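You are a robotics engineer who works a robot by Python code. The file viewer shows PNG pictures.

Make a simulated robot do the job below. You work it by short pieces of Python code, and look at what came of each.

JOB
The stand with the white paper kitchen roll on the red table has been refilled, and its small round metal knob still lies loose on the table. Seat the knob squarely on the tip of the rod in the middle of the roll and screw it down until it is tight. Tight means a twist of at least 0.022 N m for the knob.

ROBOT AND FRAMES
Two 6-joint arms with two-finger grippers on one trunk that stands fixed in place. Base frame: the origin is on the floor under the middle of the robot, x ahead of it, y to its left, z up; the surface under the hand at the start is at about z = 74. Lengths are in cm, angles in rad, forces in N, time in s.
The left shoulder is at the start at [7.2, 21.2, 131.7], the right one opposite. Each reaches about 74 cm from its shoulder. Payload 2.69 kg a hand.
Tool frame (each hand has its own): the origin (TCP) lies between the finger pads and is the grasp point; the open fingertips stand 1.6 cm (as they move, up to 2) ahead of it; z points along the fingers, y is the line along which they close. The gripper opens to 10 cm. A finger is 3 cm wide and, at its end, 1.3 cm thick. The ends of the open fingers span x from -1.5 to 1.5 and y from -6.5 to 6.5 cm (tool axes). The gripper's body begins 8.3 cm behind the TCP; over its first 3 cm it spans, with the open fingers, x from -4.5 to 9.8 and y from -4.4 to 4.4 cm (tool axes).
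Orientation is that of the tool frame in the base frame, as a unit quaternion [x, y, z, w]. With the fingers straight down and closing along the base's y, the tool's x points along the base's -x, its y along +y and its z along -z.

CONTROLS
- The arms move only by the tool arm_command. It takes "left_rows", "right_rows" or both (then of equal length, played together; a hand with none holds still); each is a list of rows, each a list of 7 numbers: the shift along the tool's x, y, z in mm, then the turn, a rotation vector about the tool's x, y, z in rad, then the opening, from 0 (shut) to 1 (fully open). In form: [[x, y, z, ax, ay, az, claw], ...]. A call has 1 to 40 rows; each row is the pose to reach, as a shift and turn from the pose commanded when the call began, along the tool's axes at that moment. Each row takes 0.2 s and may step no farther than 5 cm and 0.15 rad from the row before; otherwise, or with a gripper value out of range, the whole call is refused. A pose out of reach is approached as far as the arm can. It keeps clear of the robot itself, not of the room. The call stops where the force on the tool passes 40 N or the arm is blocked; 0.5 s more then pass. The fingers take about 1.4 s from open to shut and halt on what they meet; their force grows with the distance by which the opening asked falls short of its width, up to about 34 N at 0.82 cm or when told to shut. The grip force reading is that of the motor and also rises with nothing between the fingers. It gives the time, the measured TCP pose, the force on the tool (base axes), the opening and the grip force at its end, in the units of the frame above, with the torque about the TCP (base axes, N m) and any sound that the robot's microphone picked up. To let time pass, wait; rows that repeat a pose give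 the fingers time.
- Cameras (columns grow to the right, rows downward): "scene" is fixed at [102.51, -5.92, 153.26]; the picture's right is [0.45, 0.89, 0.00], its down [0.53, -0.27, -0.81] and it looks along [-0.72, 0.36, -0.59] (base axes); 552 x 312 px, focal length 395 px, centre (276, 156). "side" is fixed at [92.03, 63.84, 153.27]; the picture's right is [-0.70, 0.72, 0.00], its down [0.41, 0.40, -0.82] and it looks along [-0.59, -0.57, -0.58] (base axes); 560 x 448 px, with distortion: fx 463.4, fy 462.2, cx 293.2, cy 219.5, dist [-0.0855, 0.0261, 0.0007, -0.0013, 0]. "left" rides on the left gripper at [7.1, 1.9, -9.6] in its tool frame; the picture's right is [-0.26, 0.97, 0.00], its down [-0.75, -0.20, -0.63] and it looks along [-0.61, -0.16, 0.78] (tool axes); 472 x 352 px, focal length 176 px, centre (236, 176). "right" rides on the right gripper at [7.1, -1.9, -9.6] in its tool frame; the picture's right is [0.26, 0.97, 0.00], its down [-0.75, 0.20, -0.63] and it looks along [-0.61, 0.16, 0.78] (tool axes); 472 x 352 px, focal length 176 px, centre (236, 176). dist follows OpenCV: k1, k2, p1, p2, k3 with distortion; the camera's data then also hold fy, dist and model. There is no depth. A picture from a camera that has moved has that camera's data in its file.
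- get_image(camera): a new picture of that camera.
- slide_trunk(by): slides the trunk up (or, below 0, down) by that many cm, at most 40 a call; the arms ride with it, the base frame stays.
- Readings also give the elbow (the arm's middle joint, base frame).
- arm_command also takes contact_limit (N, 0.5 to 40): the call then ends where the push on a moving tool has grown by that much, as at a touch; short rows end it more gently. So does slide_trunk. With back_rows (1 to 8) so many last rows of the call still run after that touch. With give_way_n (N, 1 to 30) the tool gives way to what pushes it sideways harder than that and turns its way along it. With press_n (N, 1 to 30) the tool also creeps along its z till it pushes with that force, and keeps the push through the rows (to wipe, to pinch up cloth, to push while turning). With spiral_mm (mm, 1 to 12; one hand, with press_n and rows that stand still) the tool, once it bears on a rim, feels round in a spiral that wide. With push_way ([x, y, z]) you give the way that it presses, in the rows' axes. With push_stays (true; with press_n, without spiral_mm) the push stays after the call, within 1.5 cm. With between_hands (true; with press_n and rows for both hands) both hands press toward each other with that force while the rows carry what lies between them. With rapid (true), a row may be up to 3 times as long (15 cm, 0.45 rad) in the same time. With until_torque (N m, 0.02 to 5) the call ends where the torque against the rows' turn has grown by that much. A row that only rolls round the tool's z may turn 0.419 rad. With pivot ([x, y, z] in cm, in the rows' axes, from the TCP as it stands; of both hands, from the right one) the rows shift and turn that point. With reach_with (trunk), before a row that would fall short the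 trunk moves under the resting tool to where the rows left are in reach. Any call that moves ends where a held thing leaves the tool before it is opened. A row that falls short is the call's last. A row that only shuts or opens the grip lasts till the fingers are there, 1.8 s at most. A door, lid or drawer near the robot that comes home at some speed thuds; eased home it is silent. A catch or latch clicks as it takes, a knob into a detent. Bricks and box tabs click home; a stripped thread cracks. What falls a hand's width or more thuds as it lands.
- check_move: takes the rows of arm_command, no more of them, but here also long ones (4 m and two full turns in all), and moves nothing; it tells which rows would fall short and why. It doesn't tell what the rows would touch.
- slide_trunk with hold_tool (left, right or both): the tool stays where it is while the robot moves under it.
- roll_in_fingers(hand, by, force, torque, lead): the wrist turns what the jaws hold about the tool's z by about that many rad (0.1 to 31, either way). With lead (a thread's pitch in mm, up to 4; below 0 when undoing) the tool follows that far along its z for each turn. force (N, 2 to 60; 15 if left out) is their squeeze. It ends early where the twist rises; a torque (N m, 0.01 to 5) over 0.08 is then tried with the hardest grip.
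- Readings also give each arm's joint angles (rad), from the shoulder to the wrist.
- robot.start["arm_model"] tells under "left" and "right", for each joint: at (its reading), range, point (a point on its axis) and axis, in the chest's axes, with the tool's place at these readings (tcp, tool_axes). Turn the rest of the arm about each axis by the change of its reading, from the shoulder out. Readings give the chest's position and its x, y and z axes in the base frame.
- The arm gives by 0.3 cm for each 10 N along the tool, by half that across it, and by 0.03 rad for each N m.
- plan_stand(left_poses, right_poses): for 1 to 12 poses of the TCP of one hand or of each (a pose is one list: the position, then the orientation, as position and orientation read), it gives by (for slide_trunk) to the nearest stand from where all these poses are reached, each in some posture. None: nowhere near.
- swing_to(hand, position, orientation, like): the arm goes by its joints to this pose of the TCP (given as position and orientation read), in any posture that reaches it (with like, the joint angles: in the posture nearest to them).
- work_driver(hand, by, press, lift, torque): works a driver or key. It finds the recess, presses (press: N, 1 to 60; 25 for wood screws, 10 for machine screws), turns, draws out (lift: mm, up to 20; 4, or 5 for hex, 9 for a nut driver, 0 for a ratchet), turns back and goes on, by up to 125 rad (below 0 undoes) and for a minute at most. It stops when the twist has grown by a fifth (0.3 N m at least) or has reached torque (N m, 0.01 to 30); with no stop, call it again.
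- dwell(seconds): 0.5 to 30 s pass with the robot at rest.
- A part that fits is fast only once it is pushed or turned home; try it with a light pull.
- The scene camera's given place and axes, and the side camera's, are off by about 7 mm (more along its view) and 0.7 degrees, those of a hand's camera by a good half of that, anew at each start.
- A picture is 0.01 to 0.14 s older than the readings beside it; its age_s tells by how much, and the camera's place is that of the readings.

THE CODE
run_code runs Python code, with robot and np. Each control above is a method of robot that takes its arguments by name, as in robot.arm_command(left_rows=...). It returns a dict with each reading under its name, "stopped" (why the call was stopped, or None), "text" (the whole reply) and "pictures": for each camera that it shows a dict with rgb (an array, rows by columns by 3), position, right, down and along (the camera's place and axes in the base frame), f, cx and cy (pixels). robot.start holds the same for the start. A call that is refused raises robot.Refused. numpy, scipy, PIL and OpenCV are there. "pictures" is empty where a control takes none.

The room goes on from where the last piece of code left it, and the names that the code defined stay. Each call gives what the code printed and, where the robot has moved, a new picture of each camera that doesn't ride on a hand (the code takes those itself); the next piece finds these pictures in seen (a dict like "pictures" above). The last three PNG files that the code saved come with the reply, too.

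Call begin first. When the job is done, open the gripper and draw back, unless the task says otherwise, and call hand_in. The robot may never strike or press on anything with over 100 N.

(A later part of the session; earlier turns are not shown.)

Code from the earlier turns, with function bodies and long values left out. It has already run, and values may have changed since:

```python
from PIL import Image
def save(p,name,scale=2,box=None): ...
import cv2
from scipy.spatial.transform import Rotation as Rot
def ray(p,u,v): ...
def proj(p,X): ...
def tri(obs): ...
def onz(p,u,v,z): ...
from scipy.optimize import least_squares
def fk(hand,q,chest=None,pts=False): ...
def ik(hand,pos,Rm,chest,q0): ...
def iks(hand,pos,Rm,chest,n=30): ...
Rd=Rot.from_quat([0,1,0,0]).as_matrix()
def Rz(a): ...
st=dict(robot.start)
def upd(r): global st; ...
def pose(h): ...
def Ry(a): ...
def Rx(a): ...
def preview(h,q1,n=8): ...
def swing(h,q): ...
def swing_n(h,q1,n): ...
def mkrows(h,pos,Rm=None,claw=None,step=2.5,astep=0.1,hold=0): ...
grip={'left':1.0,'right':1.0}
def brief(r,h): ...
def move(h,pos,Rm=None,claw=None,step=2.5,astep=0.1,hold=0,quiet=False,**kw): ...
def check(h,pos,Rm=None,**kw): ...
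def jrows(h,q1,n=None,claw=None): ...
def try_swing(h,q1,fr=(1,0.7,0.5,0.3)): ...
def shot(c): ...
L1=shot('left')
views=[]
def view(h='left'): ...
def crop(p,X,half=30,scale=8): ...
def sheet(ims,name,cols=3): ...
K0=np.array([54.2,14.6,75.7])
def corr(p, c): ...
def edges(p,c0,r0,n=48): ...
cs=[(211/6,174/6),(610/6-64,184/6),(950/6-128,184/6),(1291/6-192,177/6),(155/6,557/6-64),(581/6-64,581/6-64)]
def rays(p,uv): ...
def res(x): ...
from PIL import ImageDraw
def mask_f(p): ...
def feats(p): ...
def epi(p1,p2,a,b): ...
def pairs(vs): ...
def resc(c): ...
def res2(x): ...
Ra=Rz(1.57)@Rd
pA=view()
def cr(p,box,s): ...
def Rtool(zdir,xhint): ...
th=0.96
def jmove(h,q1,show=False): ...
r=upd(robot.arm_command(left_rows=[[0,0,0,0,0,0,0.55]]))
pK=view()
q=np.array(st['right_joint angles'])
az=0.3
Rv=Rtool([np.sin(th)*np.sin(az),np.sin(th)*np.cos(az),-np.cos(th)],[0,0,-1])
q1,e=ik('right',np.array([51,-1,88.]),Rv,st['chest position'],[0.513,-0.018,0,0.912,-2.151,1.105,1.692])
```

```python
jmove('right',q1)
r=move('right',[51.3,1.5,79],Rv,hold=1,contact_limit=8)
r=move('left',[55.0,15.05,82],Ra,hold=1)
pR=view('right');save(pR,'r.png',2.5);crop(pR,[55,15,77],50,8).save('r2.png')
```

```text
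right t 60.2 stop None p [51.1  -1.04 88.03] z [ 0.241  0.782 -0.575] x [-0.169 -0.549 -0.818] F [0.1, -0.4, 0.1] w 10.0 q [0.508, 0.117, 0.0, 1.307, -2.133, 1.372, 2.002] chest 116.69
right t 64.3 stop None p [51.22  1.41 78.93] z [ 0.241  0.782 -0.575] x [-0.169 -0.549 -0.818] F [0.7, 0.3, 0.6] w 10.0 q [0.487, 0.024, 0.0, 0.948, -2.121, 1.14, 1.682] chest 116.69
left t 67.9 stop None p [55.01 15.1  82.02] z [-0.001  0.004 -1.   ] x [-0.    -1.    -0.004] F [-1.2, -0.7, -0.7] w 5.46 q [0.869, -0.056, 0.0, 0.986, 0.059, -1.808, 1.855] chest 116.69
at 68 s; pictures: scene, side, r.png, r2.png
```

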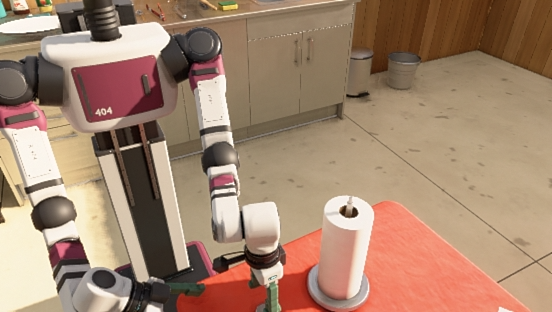

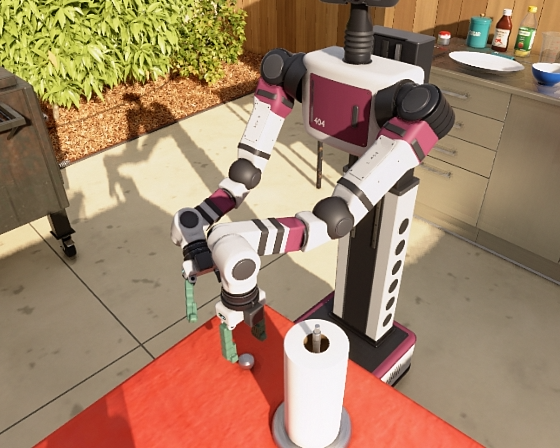

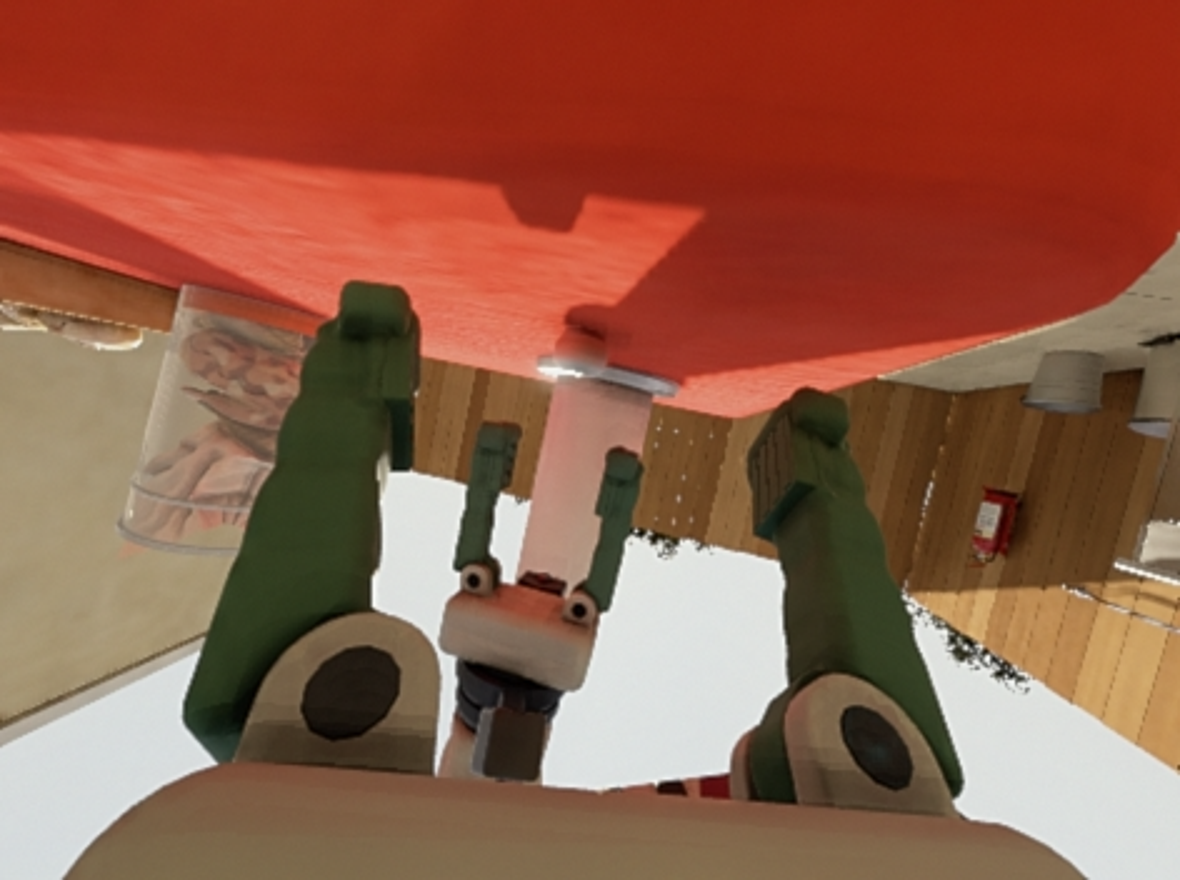

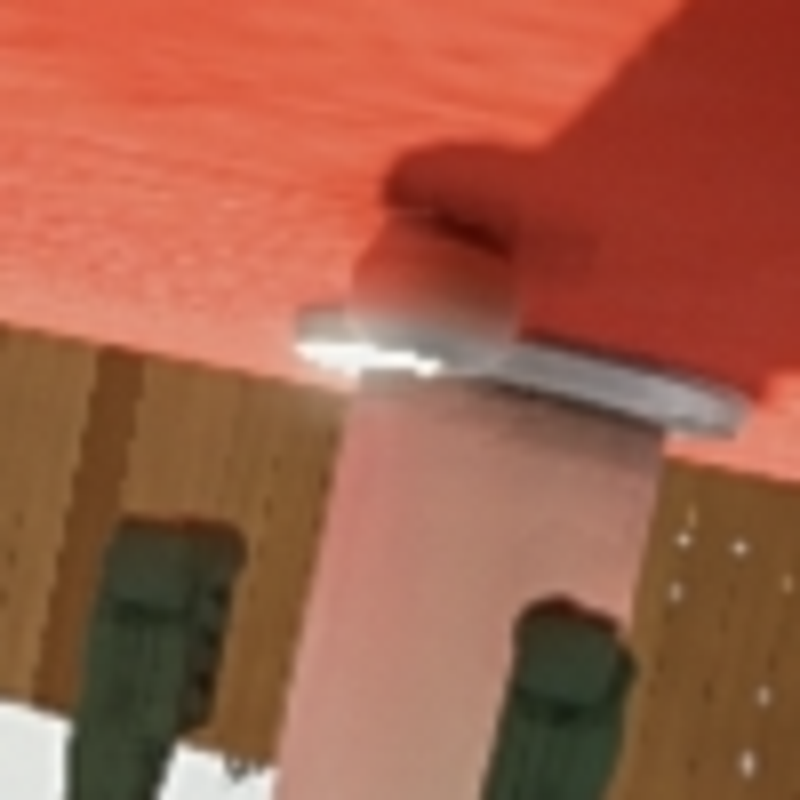

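```python
def rect(p,X,half=5,px=500,grid=True):
    X=np.array(X,float);o=np.array(p['position']);a=X-o;a/=np.linalg.norm(a)
    rt=np.cross(a,[0,0,1]);rt/=np.linalg.norm(rt);dn=np.cross(a,rt)
    s=np.linspace(-half,half,px);U,V=np.meshgrid(s,s)
    P=X+U[...,None]*rt+V[...,None]*dn-o
    c=np.stack([P@p['right'],P@p['down'],P@p['along']],-1)
    x=c[...,0]/c[...,2];y=c[...,1]/c[...,2]
    if 'dist' in p:
        k1,k2,p1,p2,k3=p['dist'];r2=x*x+y*y;f=1+k1*r2+k2*r2*r2
        x,y=x*f+2*p1*x*y+p2*(r2+2*x*x),y*f+p1*(r2+2*y*y)+2*p2*x*y
    u=p['cx']+p['f']*x-.5;v=p['cy']+p.get('fy',p['f'])*y-.5
    im=Image.fromarray(cv2.remap(np.asarray(p['rgb']).astype(np.uint8),u.astype(np.float32),v.astype(np.float32),cv2.INTER_CUBIC))
    if grid:
        d=ImageDraw.Draw(im)
        for k in range(-int(half),int(half)+1):
            t=(k+half)/(2*half)*(px-1);l=16 if k==0 else 8
            d.line([t,0,t,l],fill=(0,255,255));d.line([0,t,l,t],fill=(0,255,255));d.line([t,px-l,t,px],fill=(0,255,255));d.line([px-l,t,px,t],fill=(0,255,255))
    return im
r=move('right',[51.8,5,78.3],Rv,hold=1,contact_limit=6)
r=move('left',[55.0,15.05,77],Ra,step=1,contact_limit=5)
r=move('left',[55.0,15.05,76.15],Ra,step=0.2,hold=1,contact_limit=3)
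ims=[rect(view('right'),[55,15,76.5])]
for cs_ in [(0.45,0.4,0.36,0.32,0.28),(0.2,0.2)]:
    r=upd(robot.arm_command(left_rows=[[0,0,0,0,0,0,c] for c in cs_]));grip['left']=cs_[-1];brief(r,'left');print(r['left_finger_force'])
    ims.append(rect(view('right'),[55,15,76.5]))
sheet(ims,'r.png')
```

```text
right t 70.0 stop None p [51.86  5.07 78.26] z [ 0.242  0.787 -0.568] x [-0.167 -0.543 -0.823] F [0.2, -0.2, 0.3] w 10.0 q [0.546, -0.045, 0.0, 0.82, -2.138, 1.052, 1.644] chest 116.69
left t 72.5 stop None p [55.05 14.97 77.05] z [-0.001 -0.004 -1.   ] x [ 0.    -1.     0.004] F [0.0, 0.4, -0.1] w 5.46 q [0.862, -0.061, 0.0, 0.789, 0.063, -1.6, 1.843] chest 116.69
left t 73.9 stop None p [54.97 15.15 76.19] z [ 0.003 -0.    -1.   ] x [-0.001 -1.    -0.   ] F [0.2, 0.5, 1.1] w 5.46 q [0.864, -0.065, 0.0, 0.745, 0.052, -1.557, 1.843] chest 116.69
left t 75.9 stop None p [55.   15.16 76.22] z [ 0.003 -0.    -1.   ] x [-0.001 -1.    -0.   ] F [-0.5, 0.3, 1.5] w 3.08 q [0.866, -0.063, 0.0, 0.742, 0.054, -1.555, 1.843] chest 116.69
9.5
left t 76.7 stop None p [54.95 15.21 76.06] z [ 0.003 -0.    -1.   ] x [-0.001 -1.    -0.   ] F [-0.5, -0.5, 0.4] w 3.08 q [0.86, -0.063, 0.0, 0.752, 0.052, -1.56, 1.841] chest 116.69
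32.3
at 77 s; pictures: scene, side, r.png
```

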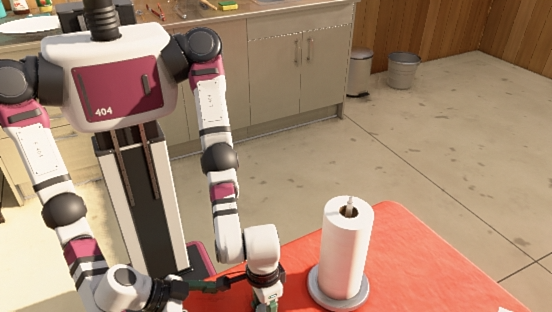

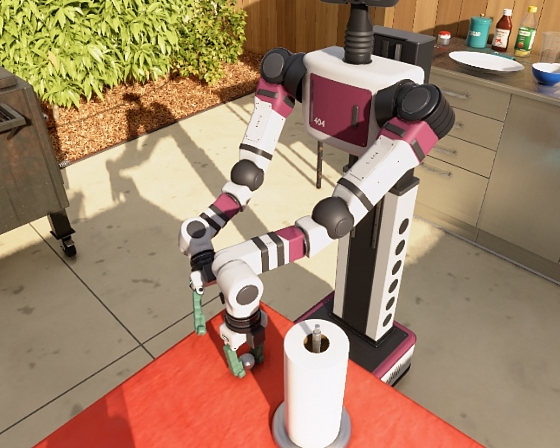

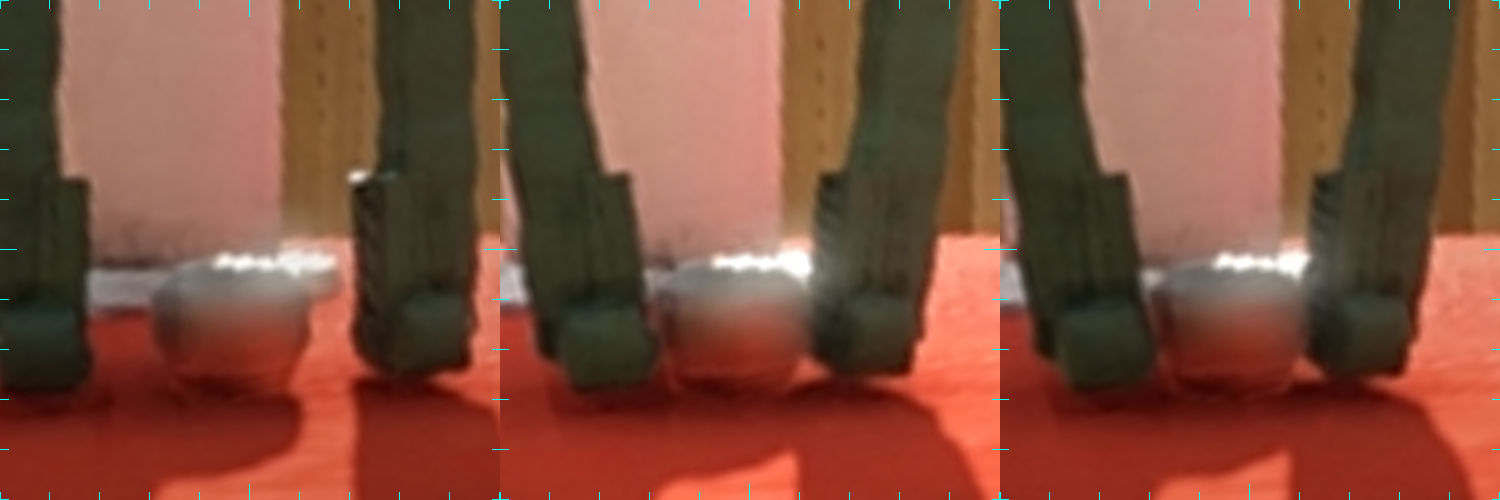

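```python
ims=[];ims2=[]
pG=view();gp,gR=pose('left')
for dz in (2,3,5):
    r=upd(robot.arm_command(left_rows=[[0,0,-dz/2,0,0,0,0.2],[0,0,-dz,0,0,0,0.2]]));brief(r,'left');print(r['left_finger_force'])
    ims.append(rect(view('right'),[55,15,76.5],4,480));ims2.append(cr(view(),(175,100,295,220),4))
sheet(ims+ims2,'r.png')
```

```text
left t 77.4 stop None p [54.95 15.25 76.47] z [ 0.003 -0.    -1.   ] x [-0.001 -1.    -0.   ] F [-0.2, -0.2, -0.1] w 3.08 q [0.859, -0.063, 0.0, 0.764, 0.052, -1.573, 1.841] chest 116.69
31.8
left t 78.3 stop None p [54.98 14.96 76.64] z [ 0.001  0.001 -1.   ] x [-0.001 -1.    -0.001] F [-0.1, 0.3, -0.2] w 3.08 q [0.86, -0.065, 0.0, 0.773, 0.052, -1.581, 1.843] chest 116.69
31.8
left t 78.9 stop None p [54.87 15.06 77.14] z [ 0.003 -0.    -1.   ] x [-0.001 -1.    -0.   ] F [0.9, 0.2, 0.0] w 3.08 q [0.855, -0.065, 0.0, 0.806, 0.051, -1.609, 1.843] chest 116.69
31.7
at 79 s; pictures: scene, side, r.png
```

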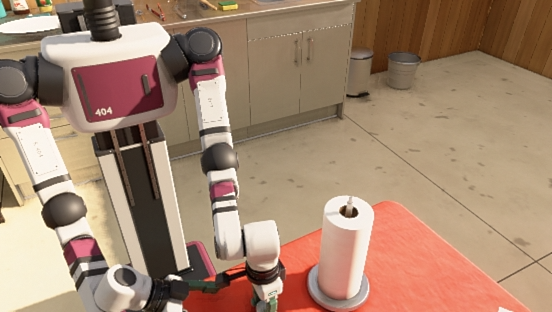

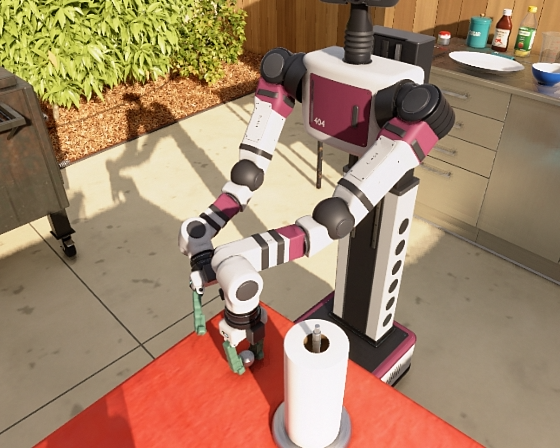

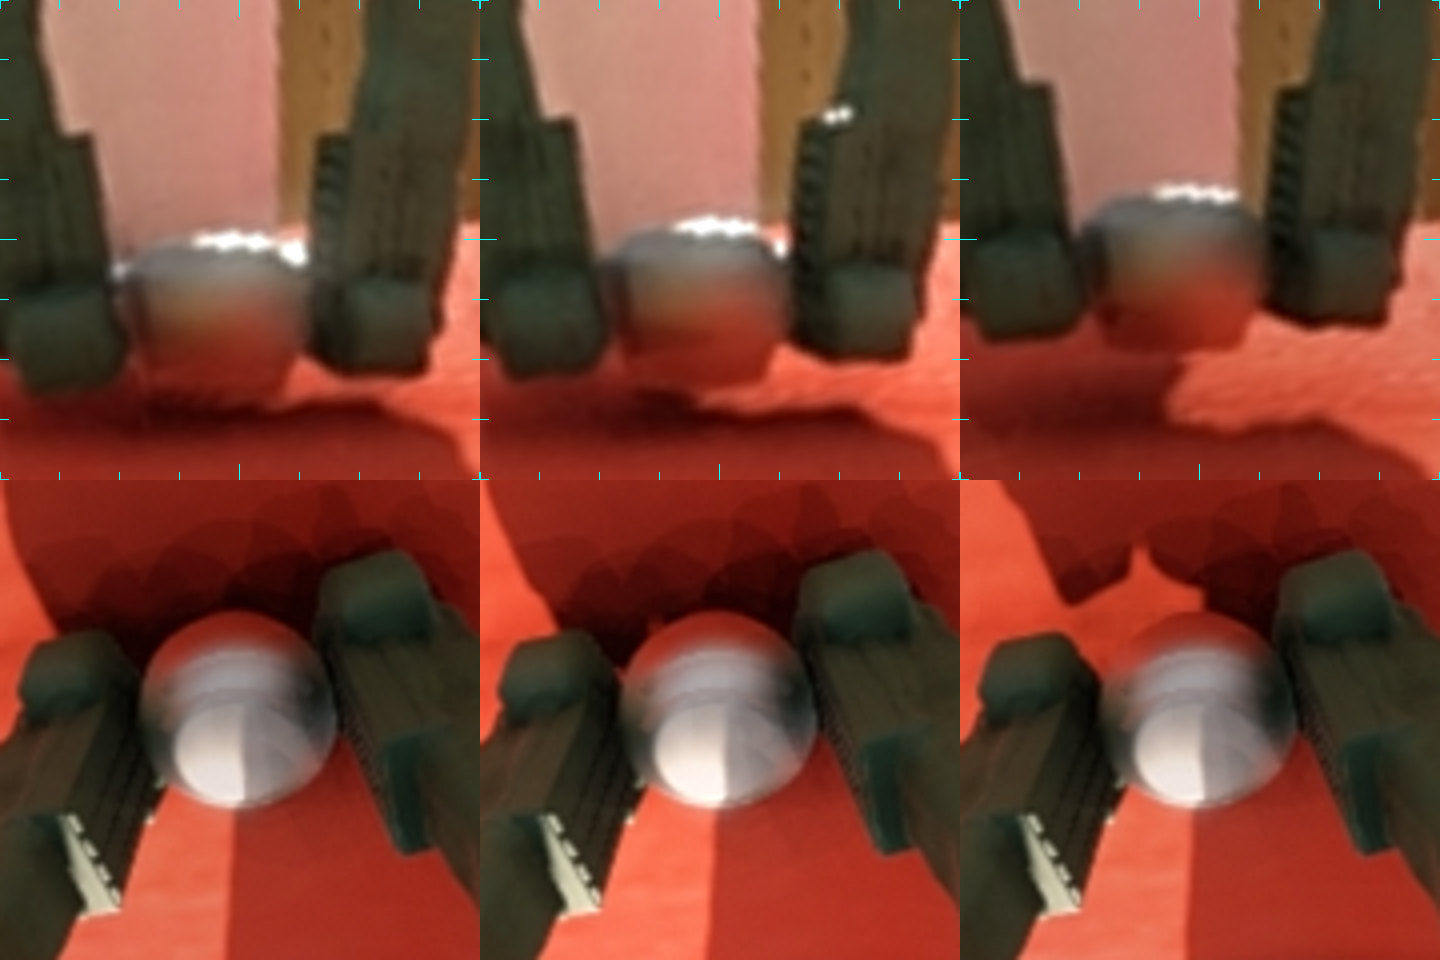

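```python
r=move('left',[55,15.1,85],Ra,step=1,hold=1)
ims=[rect(view('right'),[55,15.1,84.5],4,600)]
Rt=Rx(-0.5)@Ra
t=check('left',[55,14,87],Rt);print(t)
if 'every row' in t:
    r=move('left',[55,14,87],Rt,step=1,astep=0.06,hold=1)
    ims.append(rect(view('right'),[55,13.7,86.3],4,600))
sheet(ims,'r.png');cr(view(),(175,100,295,220),4).save('l.png')
```

```text
left t 80.9 stop None p [54.99 15.16 85.03] z [ 0.003 -0.    -1.   ] x [-0.001 -1.    -0.   ] F [-0.5, 1.0, -0.3] w 3.08 q [0.885, -0.047, 0.0, 1.084, 0.075, -1.915, 1.861] chest 116.69
every row is in reach
left t 82.9 stop None p [55.16 13.99 86.94] z [-0.003 -0.477 -0.879] x [-0.001 -0.879  0.477] F [0.9, -0.3, 0.3] w 3.08 q [0.81, 0.176, 0.0, 1.264, 0.752, -1.888, 1.972] chest 116.66
at 83 s; pictures: scene, side, r.png, l.png
```

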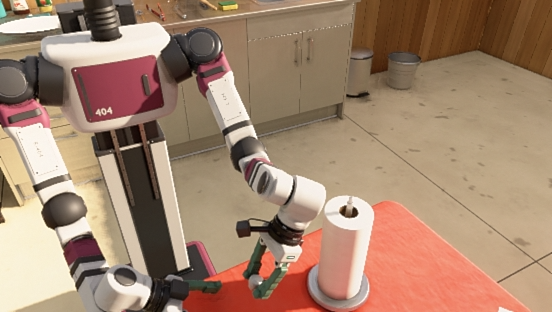

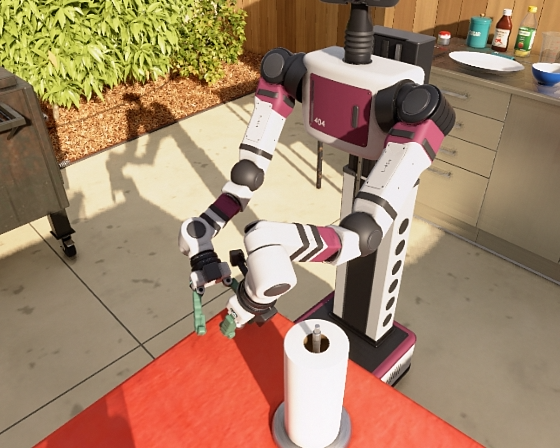

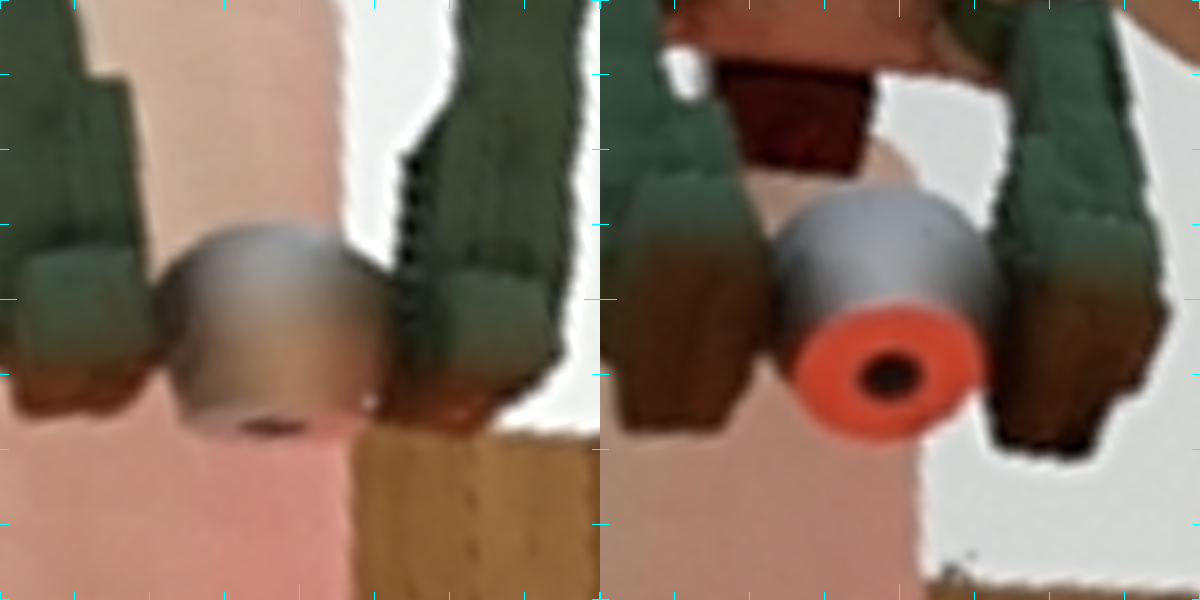

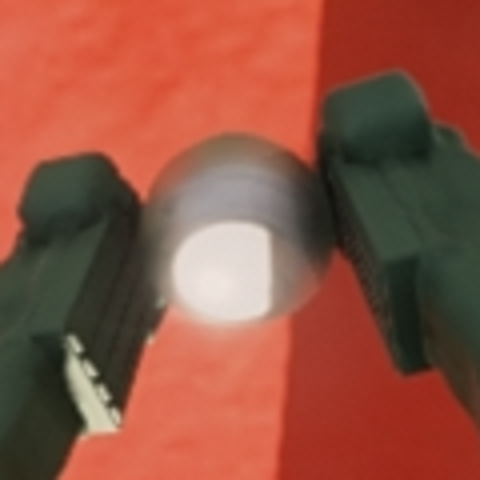

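```python
r=move('left',[55,14,85],Ra,step=1,astep=0.06,hold=1)
r=upd(robot.slide_trunk(by=20));brief(r,'left');brief(r,'right')
for P in ([55.5,20,108.5],[55.5,34,108.5]):
    print(check('left',P,Ra))
```

```text
left t 85.1 stop None p [54.88 13.99 84.95] z [ 0.001  0.004 -1.   ] x [ 0.003 -1.    -0.004] F [0.1, 0.4, -1.1] w 3.08 q [0.892, -0.072, 0.0, 1.072, 0.059, -1.909, 1.878] chest 116.71
left t 88.2 stop None p [ 54.92  13.95 104.99] z [ 0.003  0.003 -1.   ] x [ 0.003 -1.    -0.003] F [-1.1, 0.6, -0.6] w 3.08 q [0.895, -0.07, 0.0, 1.075, 0.063, -1.915, 1.88] chest 136.52
right t 88.2 stop None p [51.78  4.88 98.24] z [ 0.24   0.786 -0.569] x [-0.166 -0.545 -0.822] F [0.9, -0.2, -0.7] w 10.0 q [0.546, -0.045, 0.0, 0.829, -2.142, 1.056, 1.653] chest 136.52
left hand would fall short: row 3 (row 3: joint 5 at its end (1 is at the shoulder); short by 0.9 cm and 0.0 rad; another posture of the arm reaches the last pose; with reach_with the robot looks for a place from which the rows are in reach)
every row is in reach
at 88 s; pictures: scene, side
```

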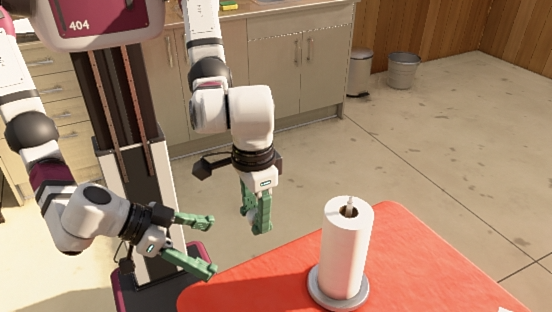

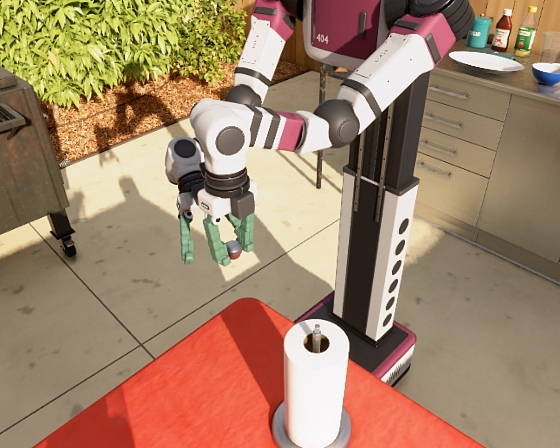

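```python
rv=[]
r=move('left',[55.5,23,106.3],Ra,step=2,hold=1);rv.append(view())
r=move('left',[55.5,28,107.5],Ra,step=2,hold=1);rv.append(view())
T0=np.array([55.7,34.1,101])
sheet([crop(p,T0,40,7) for p in rv],'l.png');save(rv[-1],'l2.png',2)
rect(view('right'),T0,8,640).save('r.png')
```

```text
left t 89.9 stop None p [ 55.5   22.92 106.37] z [ 0.001 -0.001 -1.   ] x [-0.    -1.     0.001] F [0.2, -1.2, 0.1] w 3.08 q [0.867, 0.143, 0.0, 1.138, 0.216, -1.965, 1.777] chest 136.49
left t 91.1 stop None p [ 55.44  28.06 107.39] z [ 0.    -0.003 -1.   ] x [ 0.    -1.     0.003] F [0.1, -0.3, -1.3] w 3.08 q [0.864, 0.269, 0.0, 1.134, 0.309, -1.972, 1.719] chest 136.49
at 91 s; pictures: scene, side, l.png, l2.png, r.png
```

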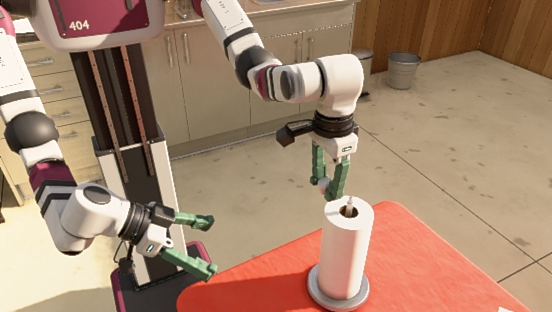

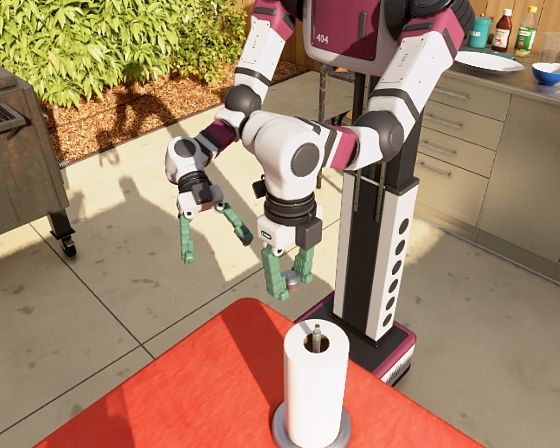

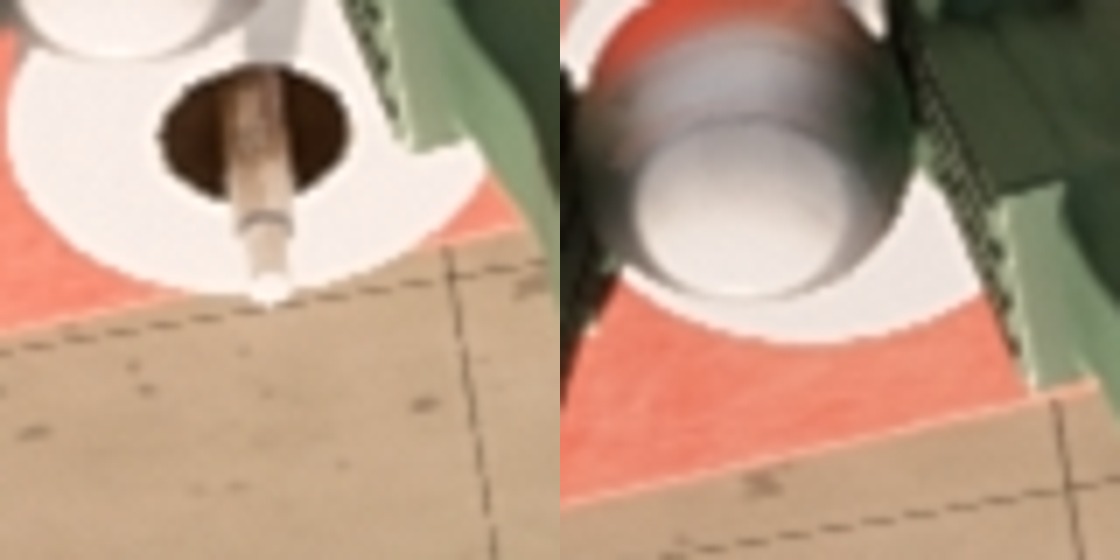

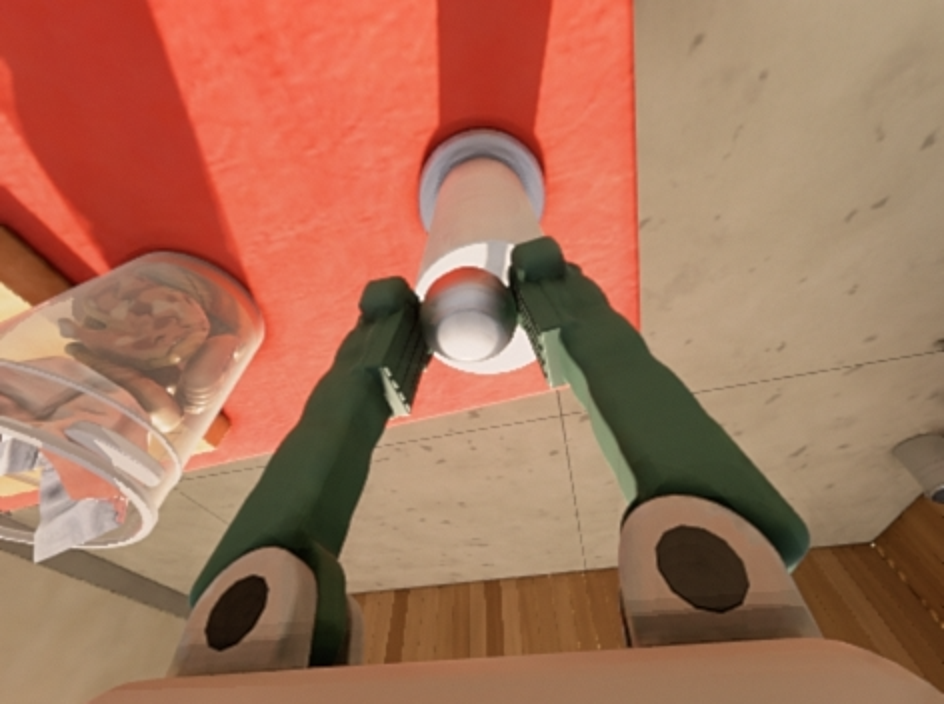

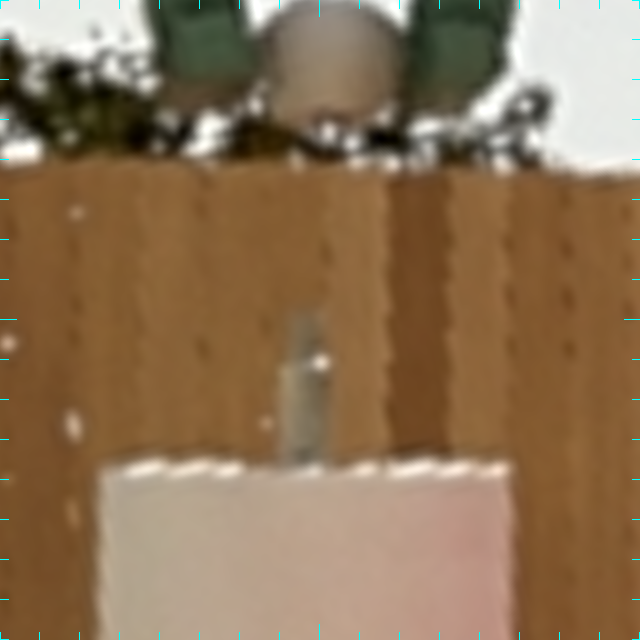

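```python
T0=np.array([55.3,34.3,101.2])
for yaw,z in ((1.57,108),(0.6,108),(-0.4,107.5),(-1.57,107.5),(-0.8,107),(0.0,107),(1.57,107)):
    Rm=Rz(yaw)@Rd
    t=check('left',[55.3,34.3,z],Rm)
    if 'every row' not in t: print(t);continue
    r=move('left',[55.3,34.3,z],Rm,step=2,astep=0.14,hold=2);rv.append(view())
sheet([crop(p,T0,20,10) for p in rv[:1]+rv[2:]],'l.png',4)
```

```text
left t 92.5 stop None p [ 55.5   34.39 108.01] z [ 0.003 -0.003 -1.   ] x [-0.    -1.     0.003] F [0.0, -0.1, -0.4] w 3.08 q [0.873, 0.414, 0.0, 1.056, 0.401, -1.93, 1.627] chest 136.49
left t 94.4 stop None p [ 55.2   34.29 108.05] z [-0.007  0.002 -1.   ] x [-0.829 -0.559  0.005] F [0.2, -0.8, -0.2] w 3.08 q [0.869, 0.408, 0.0, 1.068, 0.394, -1.944, 0.653] chest 136.58
left t 96.5 stop None p [ 55.31  34.27 107.32] z [-0.004 -0.001 -1.   ] x [-0.922  0.388  0.004] F [0.3, -0.1, 0.4] w 3.08 q [0.866, 0.407, 0.0, 1.049, 0.394, -1.92, -0.346] chest 136.59
left t 98.8 stop None p [ 55.36  34.23 107.71] z [ 0.001  0.001 -1.   ] x [-0.003  1.     0.001] F [0.5, 0.1, 0.1] w 3.08 q [0.864, 0.408, 0.0, 1.063, 0.393, -1.927, -1.513] chest 136.59
left t 100.7 stop None p [ 55.26  34.39 106.76] z [ 0.003  0.001 -1.   ] x [-0.695  0.719 -0.001] F [1.0, -0.1, -0.3] w 3.08 q [0.852, 0.401, 0.0, 1.056, 0.387, -1.906, -0.749] chest 136.58
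left t 102.3 stop None p [ 55.22  34.3  107.24] z [ 0.    -0.004 -1.   ] x [-1.    -0.006  0.   ] F [0.3, 0.5, -0.2] w 3.08 q [0.862, 0.405, 0.0, 1.044, 0.394, -1.909, 0.058] chest 136.59
left t 105.2 stop None p [ 55.2   34.36 106.98] z [-0.001  0.001 -1.   ] x [-0.004 -1.    -0.001] F [-0.4, 0.2, -0.8] w 3.08 q [0.86, 0.403, 0.0, 1.04, 0.389, -1.904, 1.616] chest 136.59
at 105 s; pictures: scene, side, l.png
```

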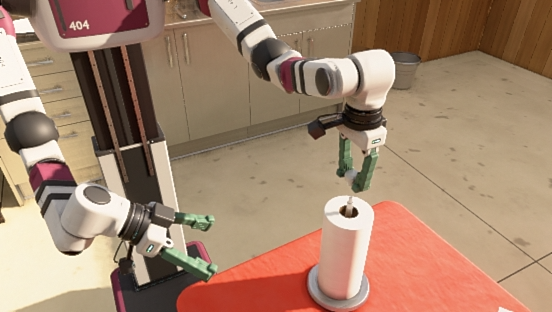

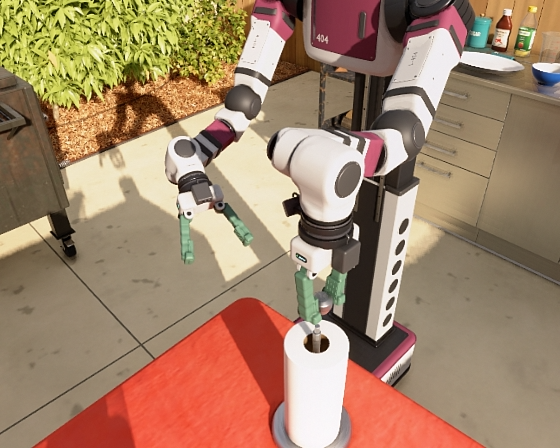

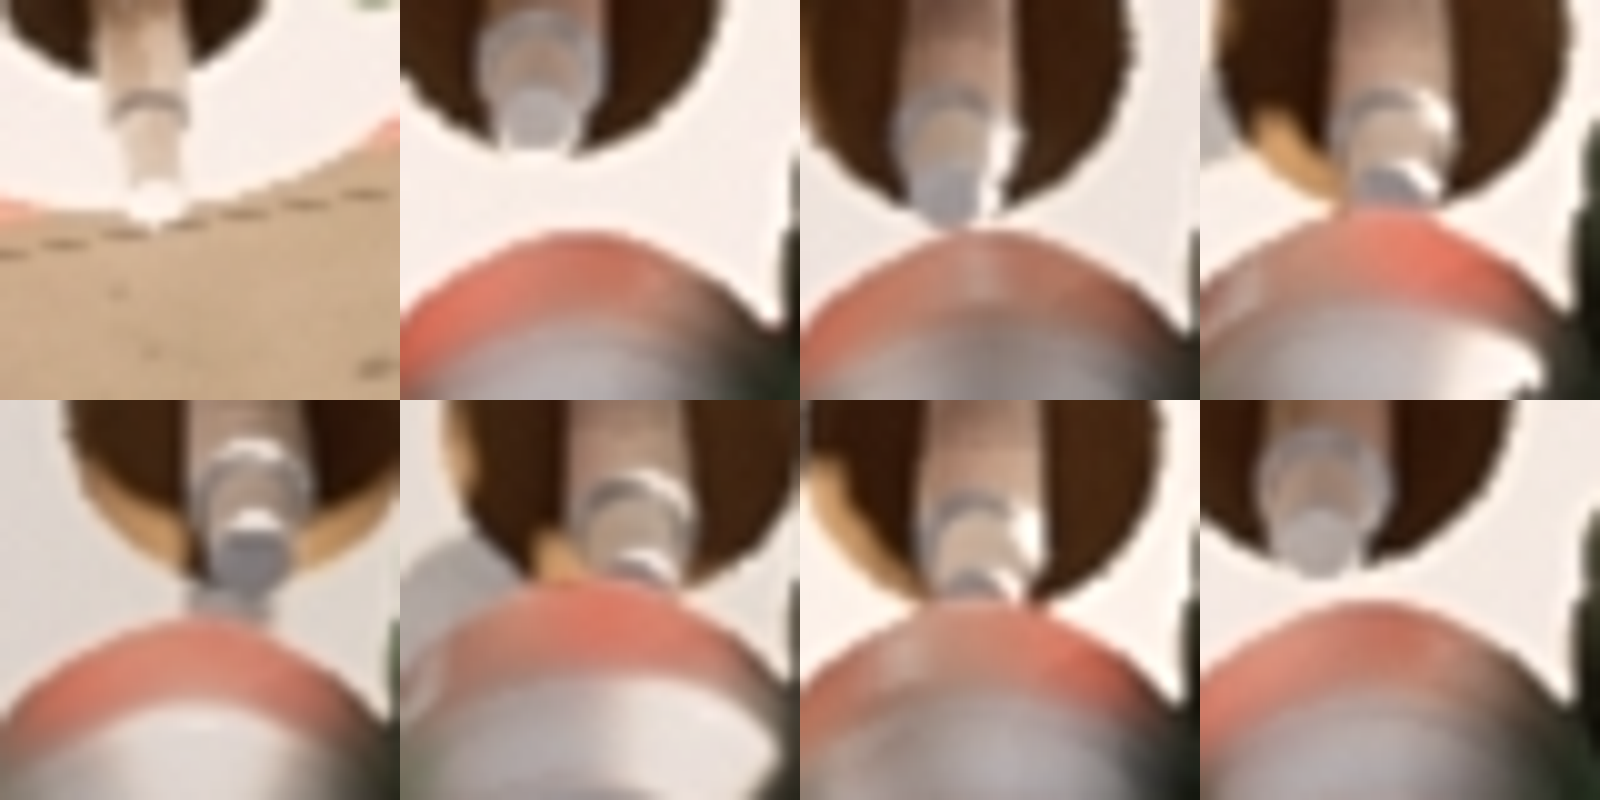

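```python
vv=rv[:1]+rv[2:]
tips=[(153,203),(137,120),(147,195),(193,197),(250,160),None,None,(120,143)]
shs=[(149,115),(142,70),(155,140),(193,140),(250,95),(235,122),(182,140),(125,85)]
def touv(p,c):
    u,v=np.round(proj(p,T0));return np.array([u-20+c[0]/10,v-20+c[1]/10])
def rr(x):
    o=[]
    for p,t,s_ in zip(vv,tips,shs):
        q=corr(p,x[4:])
        if t: o+=list(proj(q,[x[0],x[1],x[2]])-touv(p,t))
        o+=list(proj(q,[x[0],x[1],x[3]])-touv(p,s_))
    return np.r_[np.array(o)/0.5,x[4:7]/0.35,x[7:]/0.006]
s=least_squares(rr,np.r_[T0,99.9,np.zeros(6)]);print(s.x);print(s.fun*.5);print(np.sqrt(np.diag(np.linalg.inv(s.jac.T@s.jac))))
xr=s.x
# knob in the tool frame
p=rv[-1];q=corr(p,xr[4:])
for zz in (0.6,0.8,1.0): print(zz,proj(q,p['tp']+p['tR']@[0,0,zz]))
for zz in (-0.3,-0.5): print(zz,proj(q,p['tp']+p['tR']@[0,0,zz]))
cr(rv[-2],(200,122,270,192),10).save('l.png')
```

```text
[ 55.81   34.072 101.87  100.472  -0.803  -0.086   0.014   0.003  -0.001  -0.005]
[ 0.419 -0.299 -0.074  0.036 -0.737  1.641 -0.733  0.963  0.22  -0.538 -0.226 -0.857  0.589  0.292  0.647 -0.195  0.269 -0.438  0.016  0.18  -0.77
  1.019 -0.38  -0.294  0.41  -0.559  0.384 -0.901 -1.147 -0.123  0.02   0.291 -0.083 -0.413]
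[0.015 0.016 0.376 0.384 0.071 0.095 0.348 0.005 0.006 0.004]
0.6 [237.086 155.732]
0.8 [237.085 154.17 ]
1.0 [237.084 152.647]
-0.3 [237.091 163.293]
-0.5 [237.092 165.102]
at 105 s; pictures: l.png
```

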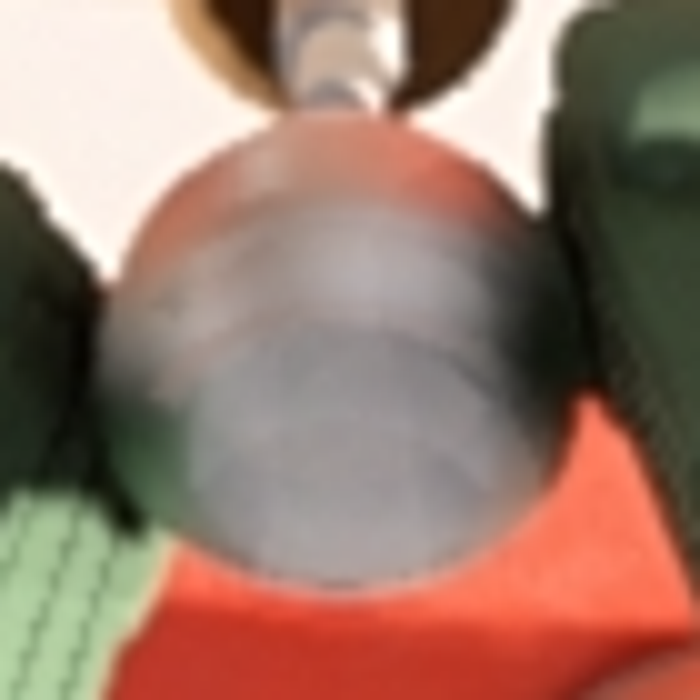

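```python
for p in views+rv:
    Rt=p['tR'];print(Rt.T@(p['position']-p['tp']),Rt.T@p['along'],Rt.T@p['right'],p['tp'],p['age_s'])
for i in range(3):
    r=upd(robot.dwell(seconds=0.5));p=view();print(r['left_position'],r['left_joint angles'],p['position'],fk('left',r['left_joint angles'],r['chest position'])[0],r['left_force'])
```

```text
[ 7.169  1.742 -9.432] [-0.609 -0.165  0.775] [-0.258  0.966  0.002] [55.03 14.02 83.11] 0.04
[ 7.117  2.013 -9.646] [-0.61  -0.163  0.775] [-0.259  0.966 -0.   ] [54.22 14.33 80.86] 0.04
[ 7.11   2.04  -9.386] [-0.606 -0.163  0.779] [-0.258  0.966  0.001] [54.32 14.59 80.96] 0.035
[ 6.998  1.839 -9.553] [-0.608 -0.16   0.778] [-0.258  0.966 -0.003] [54.16 14.46 81.09] 0.05
[ 7.077  1.881 -9.6  ] [-0.608 -0.164  0.777] [-0.261  0.965 -0.001] [54.09  5.11 79.77] 0.049
[ 6.978  1.89  -9.446] [-0.609 -0.16   0.777] [-0.257  0.966 -0.002] [54.24 14.38 82.29] 0.031
[ 7.094  1.816 -9.643] [-0.608 -0.161  0.778] [-0.257  0.966 -0.001] [ 55.5   22.92 106.37] 0.041
[ 7.097  1.76  -9.48 ] [-0.609 -0.163  0.776] [-0.256  0.967  0.002] [ 55.44  28.06 107.39] 0.04
[ 7.147  2.043 -9.376] [-0.608 -0.159  0.777] [-0.257  0.966 -0.002] [ 55.5   34.39 108.01] 0.023
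[ 7.077  1.91  -9.527] [-0.61  -0.162  0.776] [-0.257  0.967 -0.   ] [ 55.2   34.29 108.05] 0.021
[ 7.102  1.889 -9.67 ] [-0.609 -0.163  0.776] [-0.258  0.966  0.001] [ 55.31  34.27 107.32] 0.053
[ 7.168  1.884 -9.527] [-0.609 -0.163  0.776] [-0.26   0.965 -0.001] [ 55.36  34.23 107.71] 0.052
[ 7.13   1.888 -9.793] [-0.609 -0.16   0.777] [-0.256  0.967 -0.002] [ 55.26  34.39 106.76] 0.034
[ 6.949  1.904 -9.438] [-0.609 -0.162  0.777] [-0.259  0.966 -0.001] [ 55.22  34.3  107.24] 0.05
[ 7.074  1.694 -9.598] [-0.607 -0.163  0.778] [-0.257  0.966  0.001] [ 55.2   34.36 106.98] 0.048
[55.19, 34.37, 106.98] [0.86, 0.403, 0.0, 1.04, 0.389, -1.904, 1.614] [ 53.47  27.29 116.57] [ 55.394  34.381 107.032] [-0.2, -0.4, -1.2]
[55.19, 34.37, 106.98] [0.86, 0.403, 0.0, 1.04, 0.389, -1.904, 1.614] [ 53.46  27.3  116.57] [ 55.384  34.381 107.032] [-0.1, -0.4, -0.3]
[55.19, 34.37, 106.98] [0.86, 0.403, 0.0, 1.04, 0.389, -1.904, 1.614] [ 53.46  27.29 116.57] [ 55.384  34.391 107.032] [-0.2, 0.1, -0.7]
at 107 s; pictures: scene, side
```

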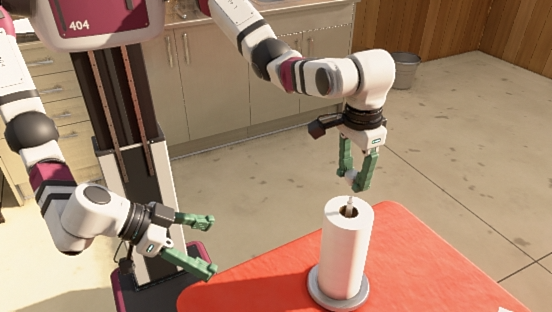

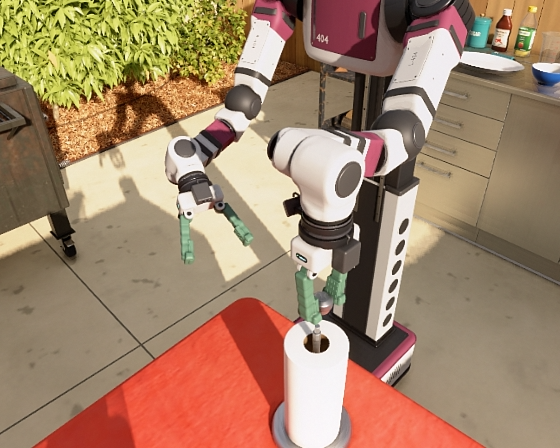

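```python
allv=views+rv
cam_t=np.mean([p['tR'].T@(p['position']-p['tp']) for p in allv],0)
Mc=Rot.from_matrix(np.array([p['tR'].T@np.c_[p['right'],p['down'],p['along']] for p in allv])).mean().as_matrix()
print(cam_t)
def tcp_cam(p):
    Rt=Rot.from_matrix(np.c_[p['right'],p['down'],p['along']]).as_matrix()@Mc.T
    return np.array(p['position'])-Rt@cam_t,Rt
cL2=xr[4:]
# knob on the table after the slip, and in the last grip
for name,p,uv in (('pK',pK,(150+336/4,60+265/4)),('pG',pG,(234.4,157.3)),('pA',pA,(234.3,155.6)),('v1',views[1],tuple(np.round(proj(views[1],K0))-32+np.array(cs[1]))),('v3',views[3],tuple(np.round(proj(views[3],K0))-32+np.array(cs[3])))):
    X=onz(corr(p,cL2),*uv,75.55);t_,R_=tcp_cam(p);print(name,X,t_,R_.T@(X-t_),R_[:,2])
az=0.1;Rv2=Rtool([np.sin(th)*np.sin(az),np.sin(th)*np.cos(az),-np.cos(th)],[0,0,-1])
for P,Rm in (([52,17,102],Rv),([50,15,102],Rv),([48,17,102],Rv),([50,14,102],Rv2)):
    print(P,ik('right',np.array(P,float),Rm,st['chest position'],st['right_joint angles']),check('right',P,Rm))
```

```text
[ 7.086  1.879 -9.541]
pK [55.081 15.056 75.55 ] [54.989 15.168 81.37 ] [-0.061 -0.1    5.821] [ 0.005 -0.002 -1.   ]
pG [54.937 15.226 75.55 ] [54.936 15.191 76.11 ] [-0.035  0.     0.56 ] [ 0.002  0.001 -1.   ]
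pA [54.978 15.139 75.55 ] [54.993 15.181 76.203] [0.041 0.013 0.653] [-0.002 -0.002 -1.   ]
v1 [55.122 14.98  75.55 ] [54.209 14.449 80.984] [-0.89   0.511  5.44 ] [ 0.004  0.003 -1.   ]
v3 [55.091 15.104 75.55 ] [54.172 14.54  81.09 ] [-0.534 -0.975  5.534] [-0.007  0.    -1.   ]
[52, 17, 102] (array([ 0.735, -0.256,  0.   ,  0.646, -2.312,  0.882,  1.804]), np.float64(1.0934298159249528e-14)) right hand would fall short: row 6 (row 6: the arm would meet the robot's body; short by 1.4 cm and 0.0 rad; the last pose is in reach with the trunk moved by -15.0 cm; with reach_with the robot looks for a place from which the rows are in reach)
[50, 15, 102] (array([ 0.58 , -0.257,  0.   ,  0.909, -2.409,  1.015,  1.868]), np.float64(4.8965770983188967e-14)) right hand would fall short: row 4, 5 (row 4: the arm would meet the robot's body; short by 0.4 cm and 0.0 rad; the last pose is in reach with the trunk moved by -20.0 cm; with reach_with the robot looks for a place from which the rows are in reach)
[48, 17, 102] (array([ 0.52 , -0.326,  0.   ,  0.979, -2.498,  1.022,  1.894]), np.float64(4.6125743062347197e-14)) right hand would fall short: row 4, 5, 6 (row 4: the arm would meet the robot's body; short by 1.5 cm and 0.0 rad; the last pose is in reach with the trunk moved by -30.0 cm; with reach_with the robot looks for a place from which the rows are in reach)
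[50, 14, 102] (array([ 0.717, -0.184,  0.   ,  0.689, -2.231,  1.108,  1.649]), np.float64(3.783426111586116e-14)) every row is in reach
at 107 s; pictures: scene, side
```

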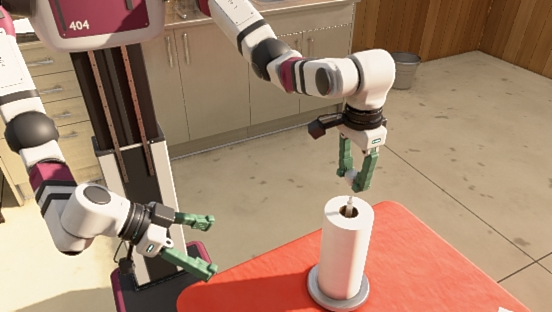

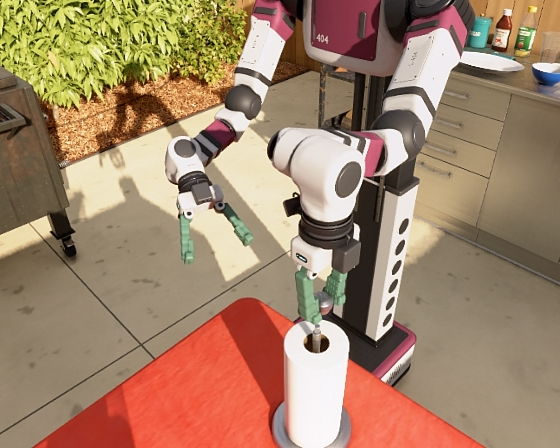

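```python
r=move('right',[50,14,102],Rv2,hold=1,contact_limit=8)
def fine(target,Rm,n=3,tol=0.04):
    for i in range(n):
        p=view();t_,R_=tcp_cam(p)
        d=np.array(target)-t_;rvv=Rot.from_matrix(R_.T@Rm).as_rotvec()
        print('at',t_,'z',R_[:,2])
        if np.linalg.norm(d)<tol and np.linalg.norm(rvv)<0.004: return p
        k=int(max(2,np.ceil(np.linalg.norm(d)/0.5)))
        rows=[list(map(float,np.r_[R_.T@d*10*s,rvv*s,grip['left']])) for s in np.linspace(0,1,k+1)[1:]]
        r=upd(robot.arm_command(left_rows=rows+rows[-1:],contact_limit=4))
        if r['stopped']: print(r['stopped']);break
    p=view();t_,R_=tcp_cam(p);print('at',t_,'z',R_[:,2]);return p
p=fine([55.81,34.17,104.9],Ra)
Tt=np.array([55.81,34.07,101.6])
sheet([rect(view('right'),Tt,4,520),rect(shot('side'),Tt,4,520),rect(shot('scene'),Tt,4,520)],'r.png');cr(p,(175,70,295,190),5).save('l.png')
```

```text
right t 111.2 stop None p [ 50.01  14.09 102.12] z [ 0.083  0.809 -0.581] x [-0.056 -0.579 -0.814] F [-0.2, -0.1, -0.4] w 10.0 q [0.724, -0.183, 0.0, 0.686, -2.238, 1.11, 1.655] chest 136.58
at [ 55.396  34.373 107.01 ] z [-0.001 -0.001 -1.   ]
at [ 55.818  34.217 104.879] z [ 0.002  0.009 -1.   ]
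at [ 55.708  34.051 104.794] z [-0.    -0.002 -1.   ]
at [ 55.822  34.238 105.045] z [-0.001 -0.002 -1.   ]
at 114 s; pictures: scene, side, r.png, l.png
```

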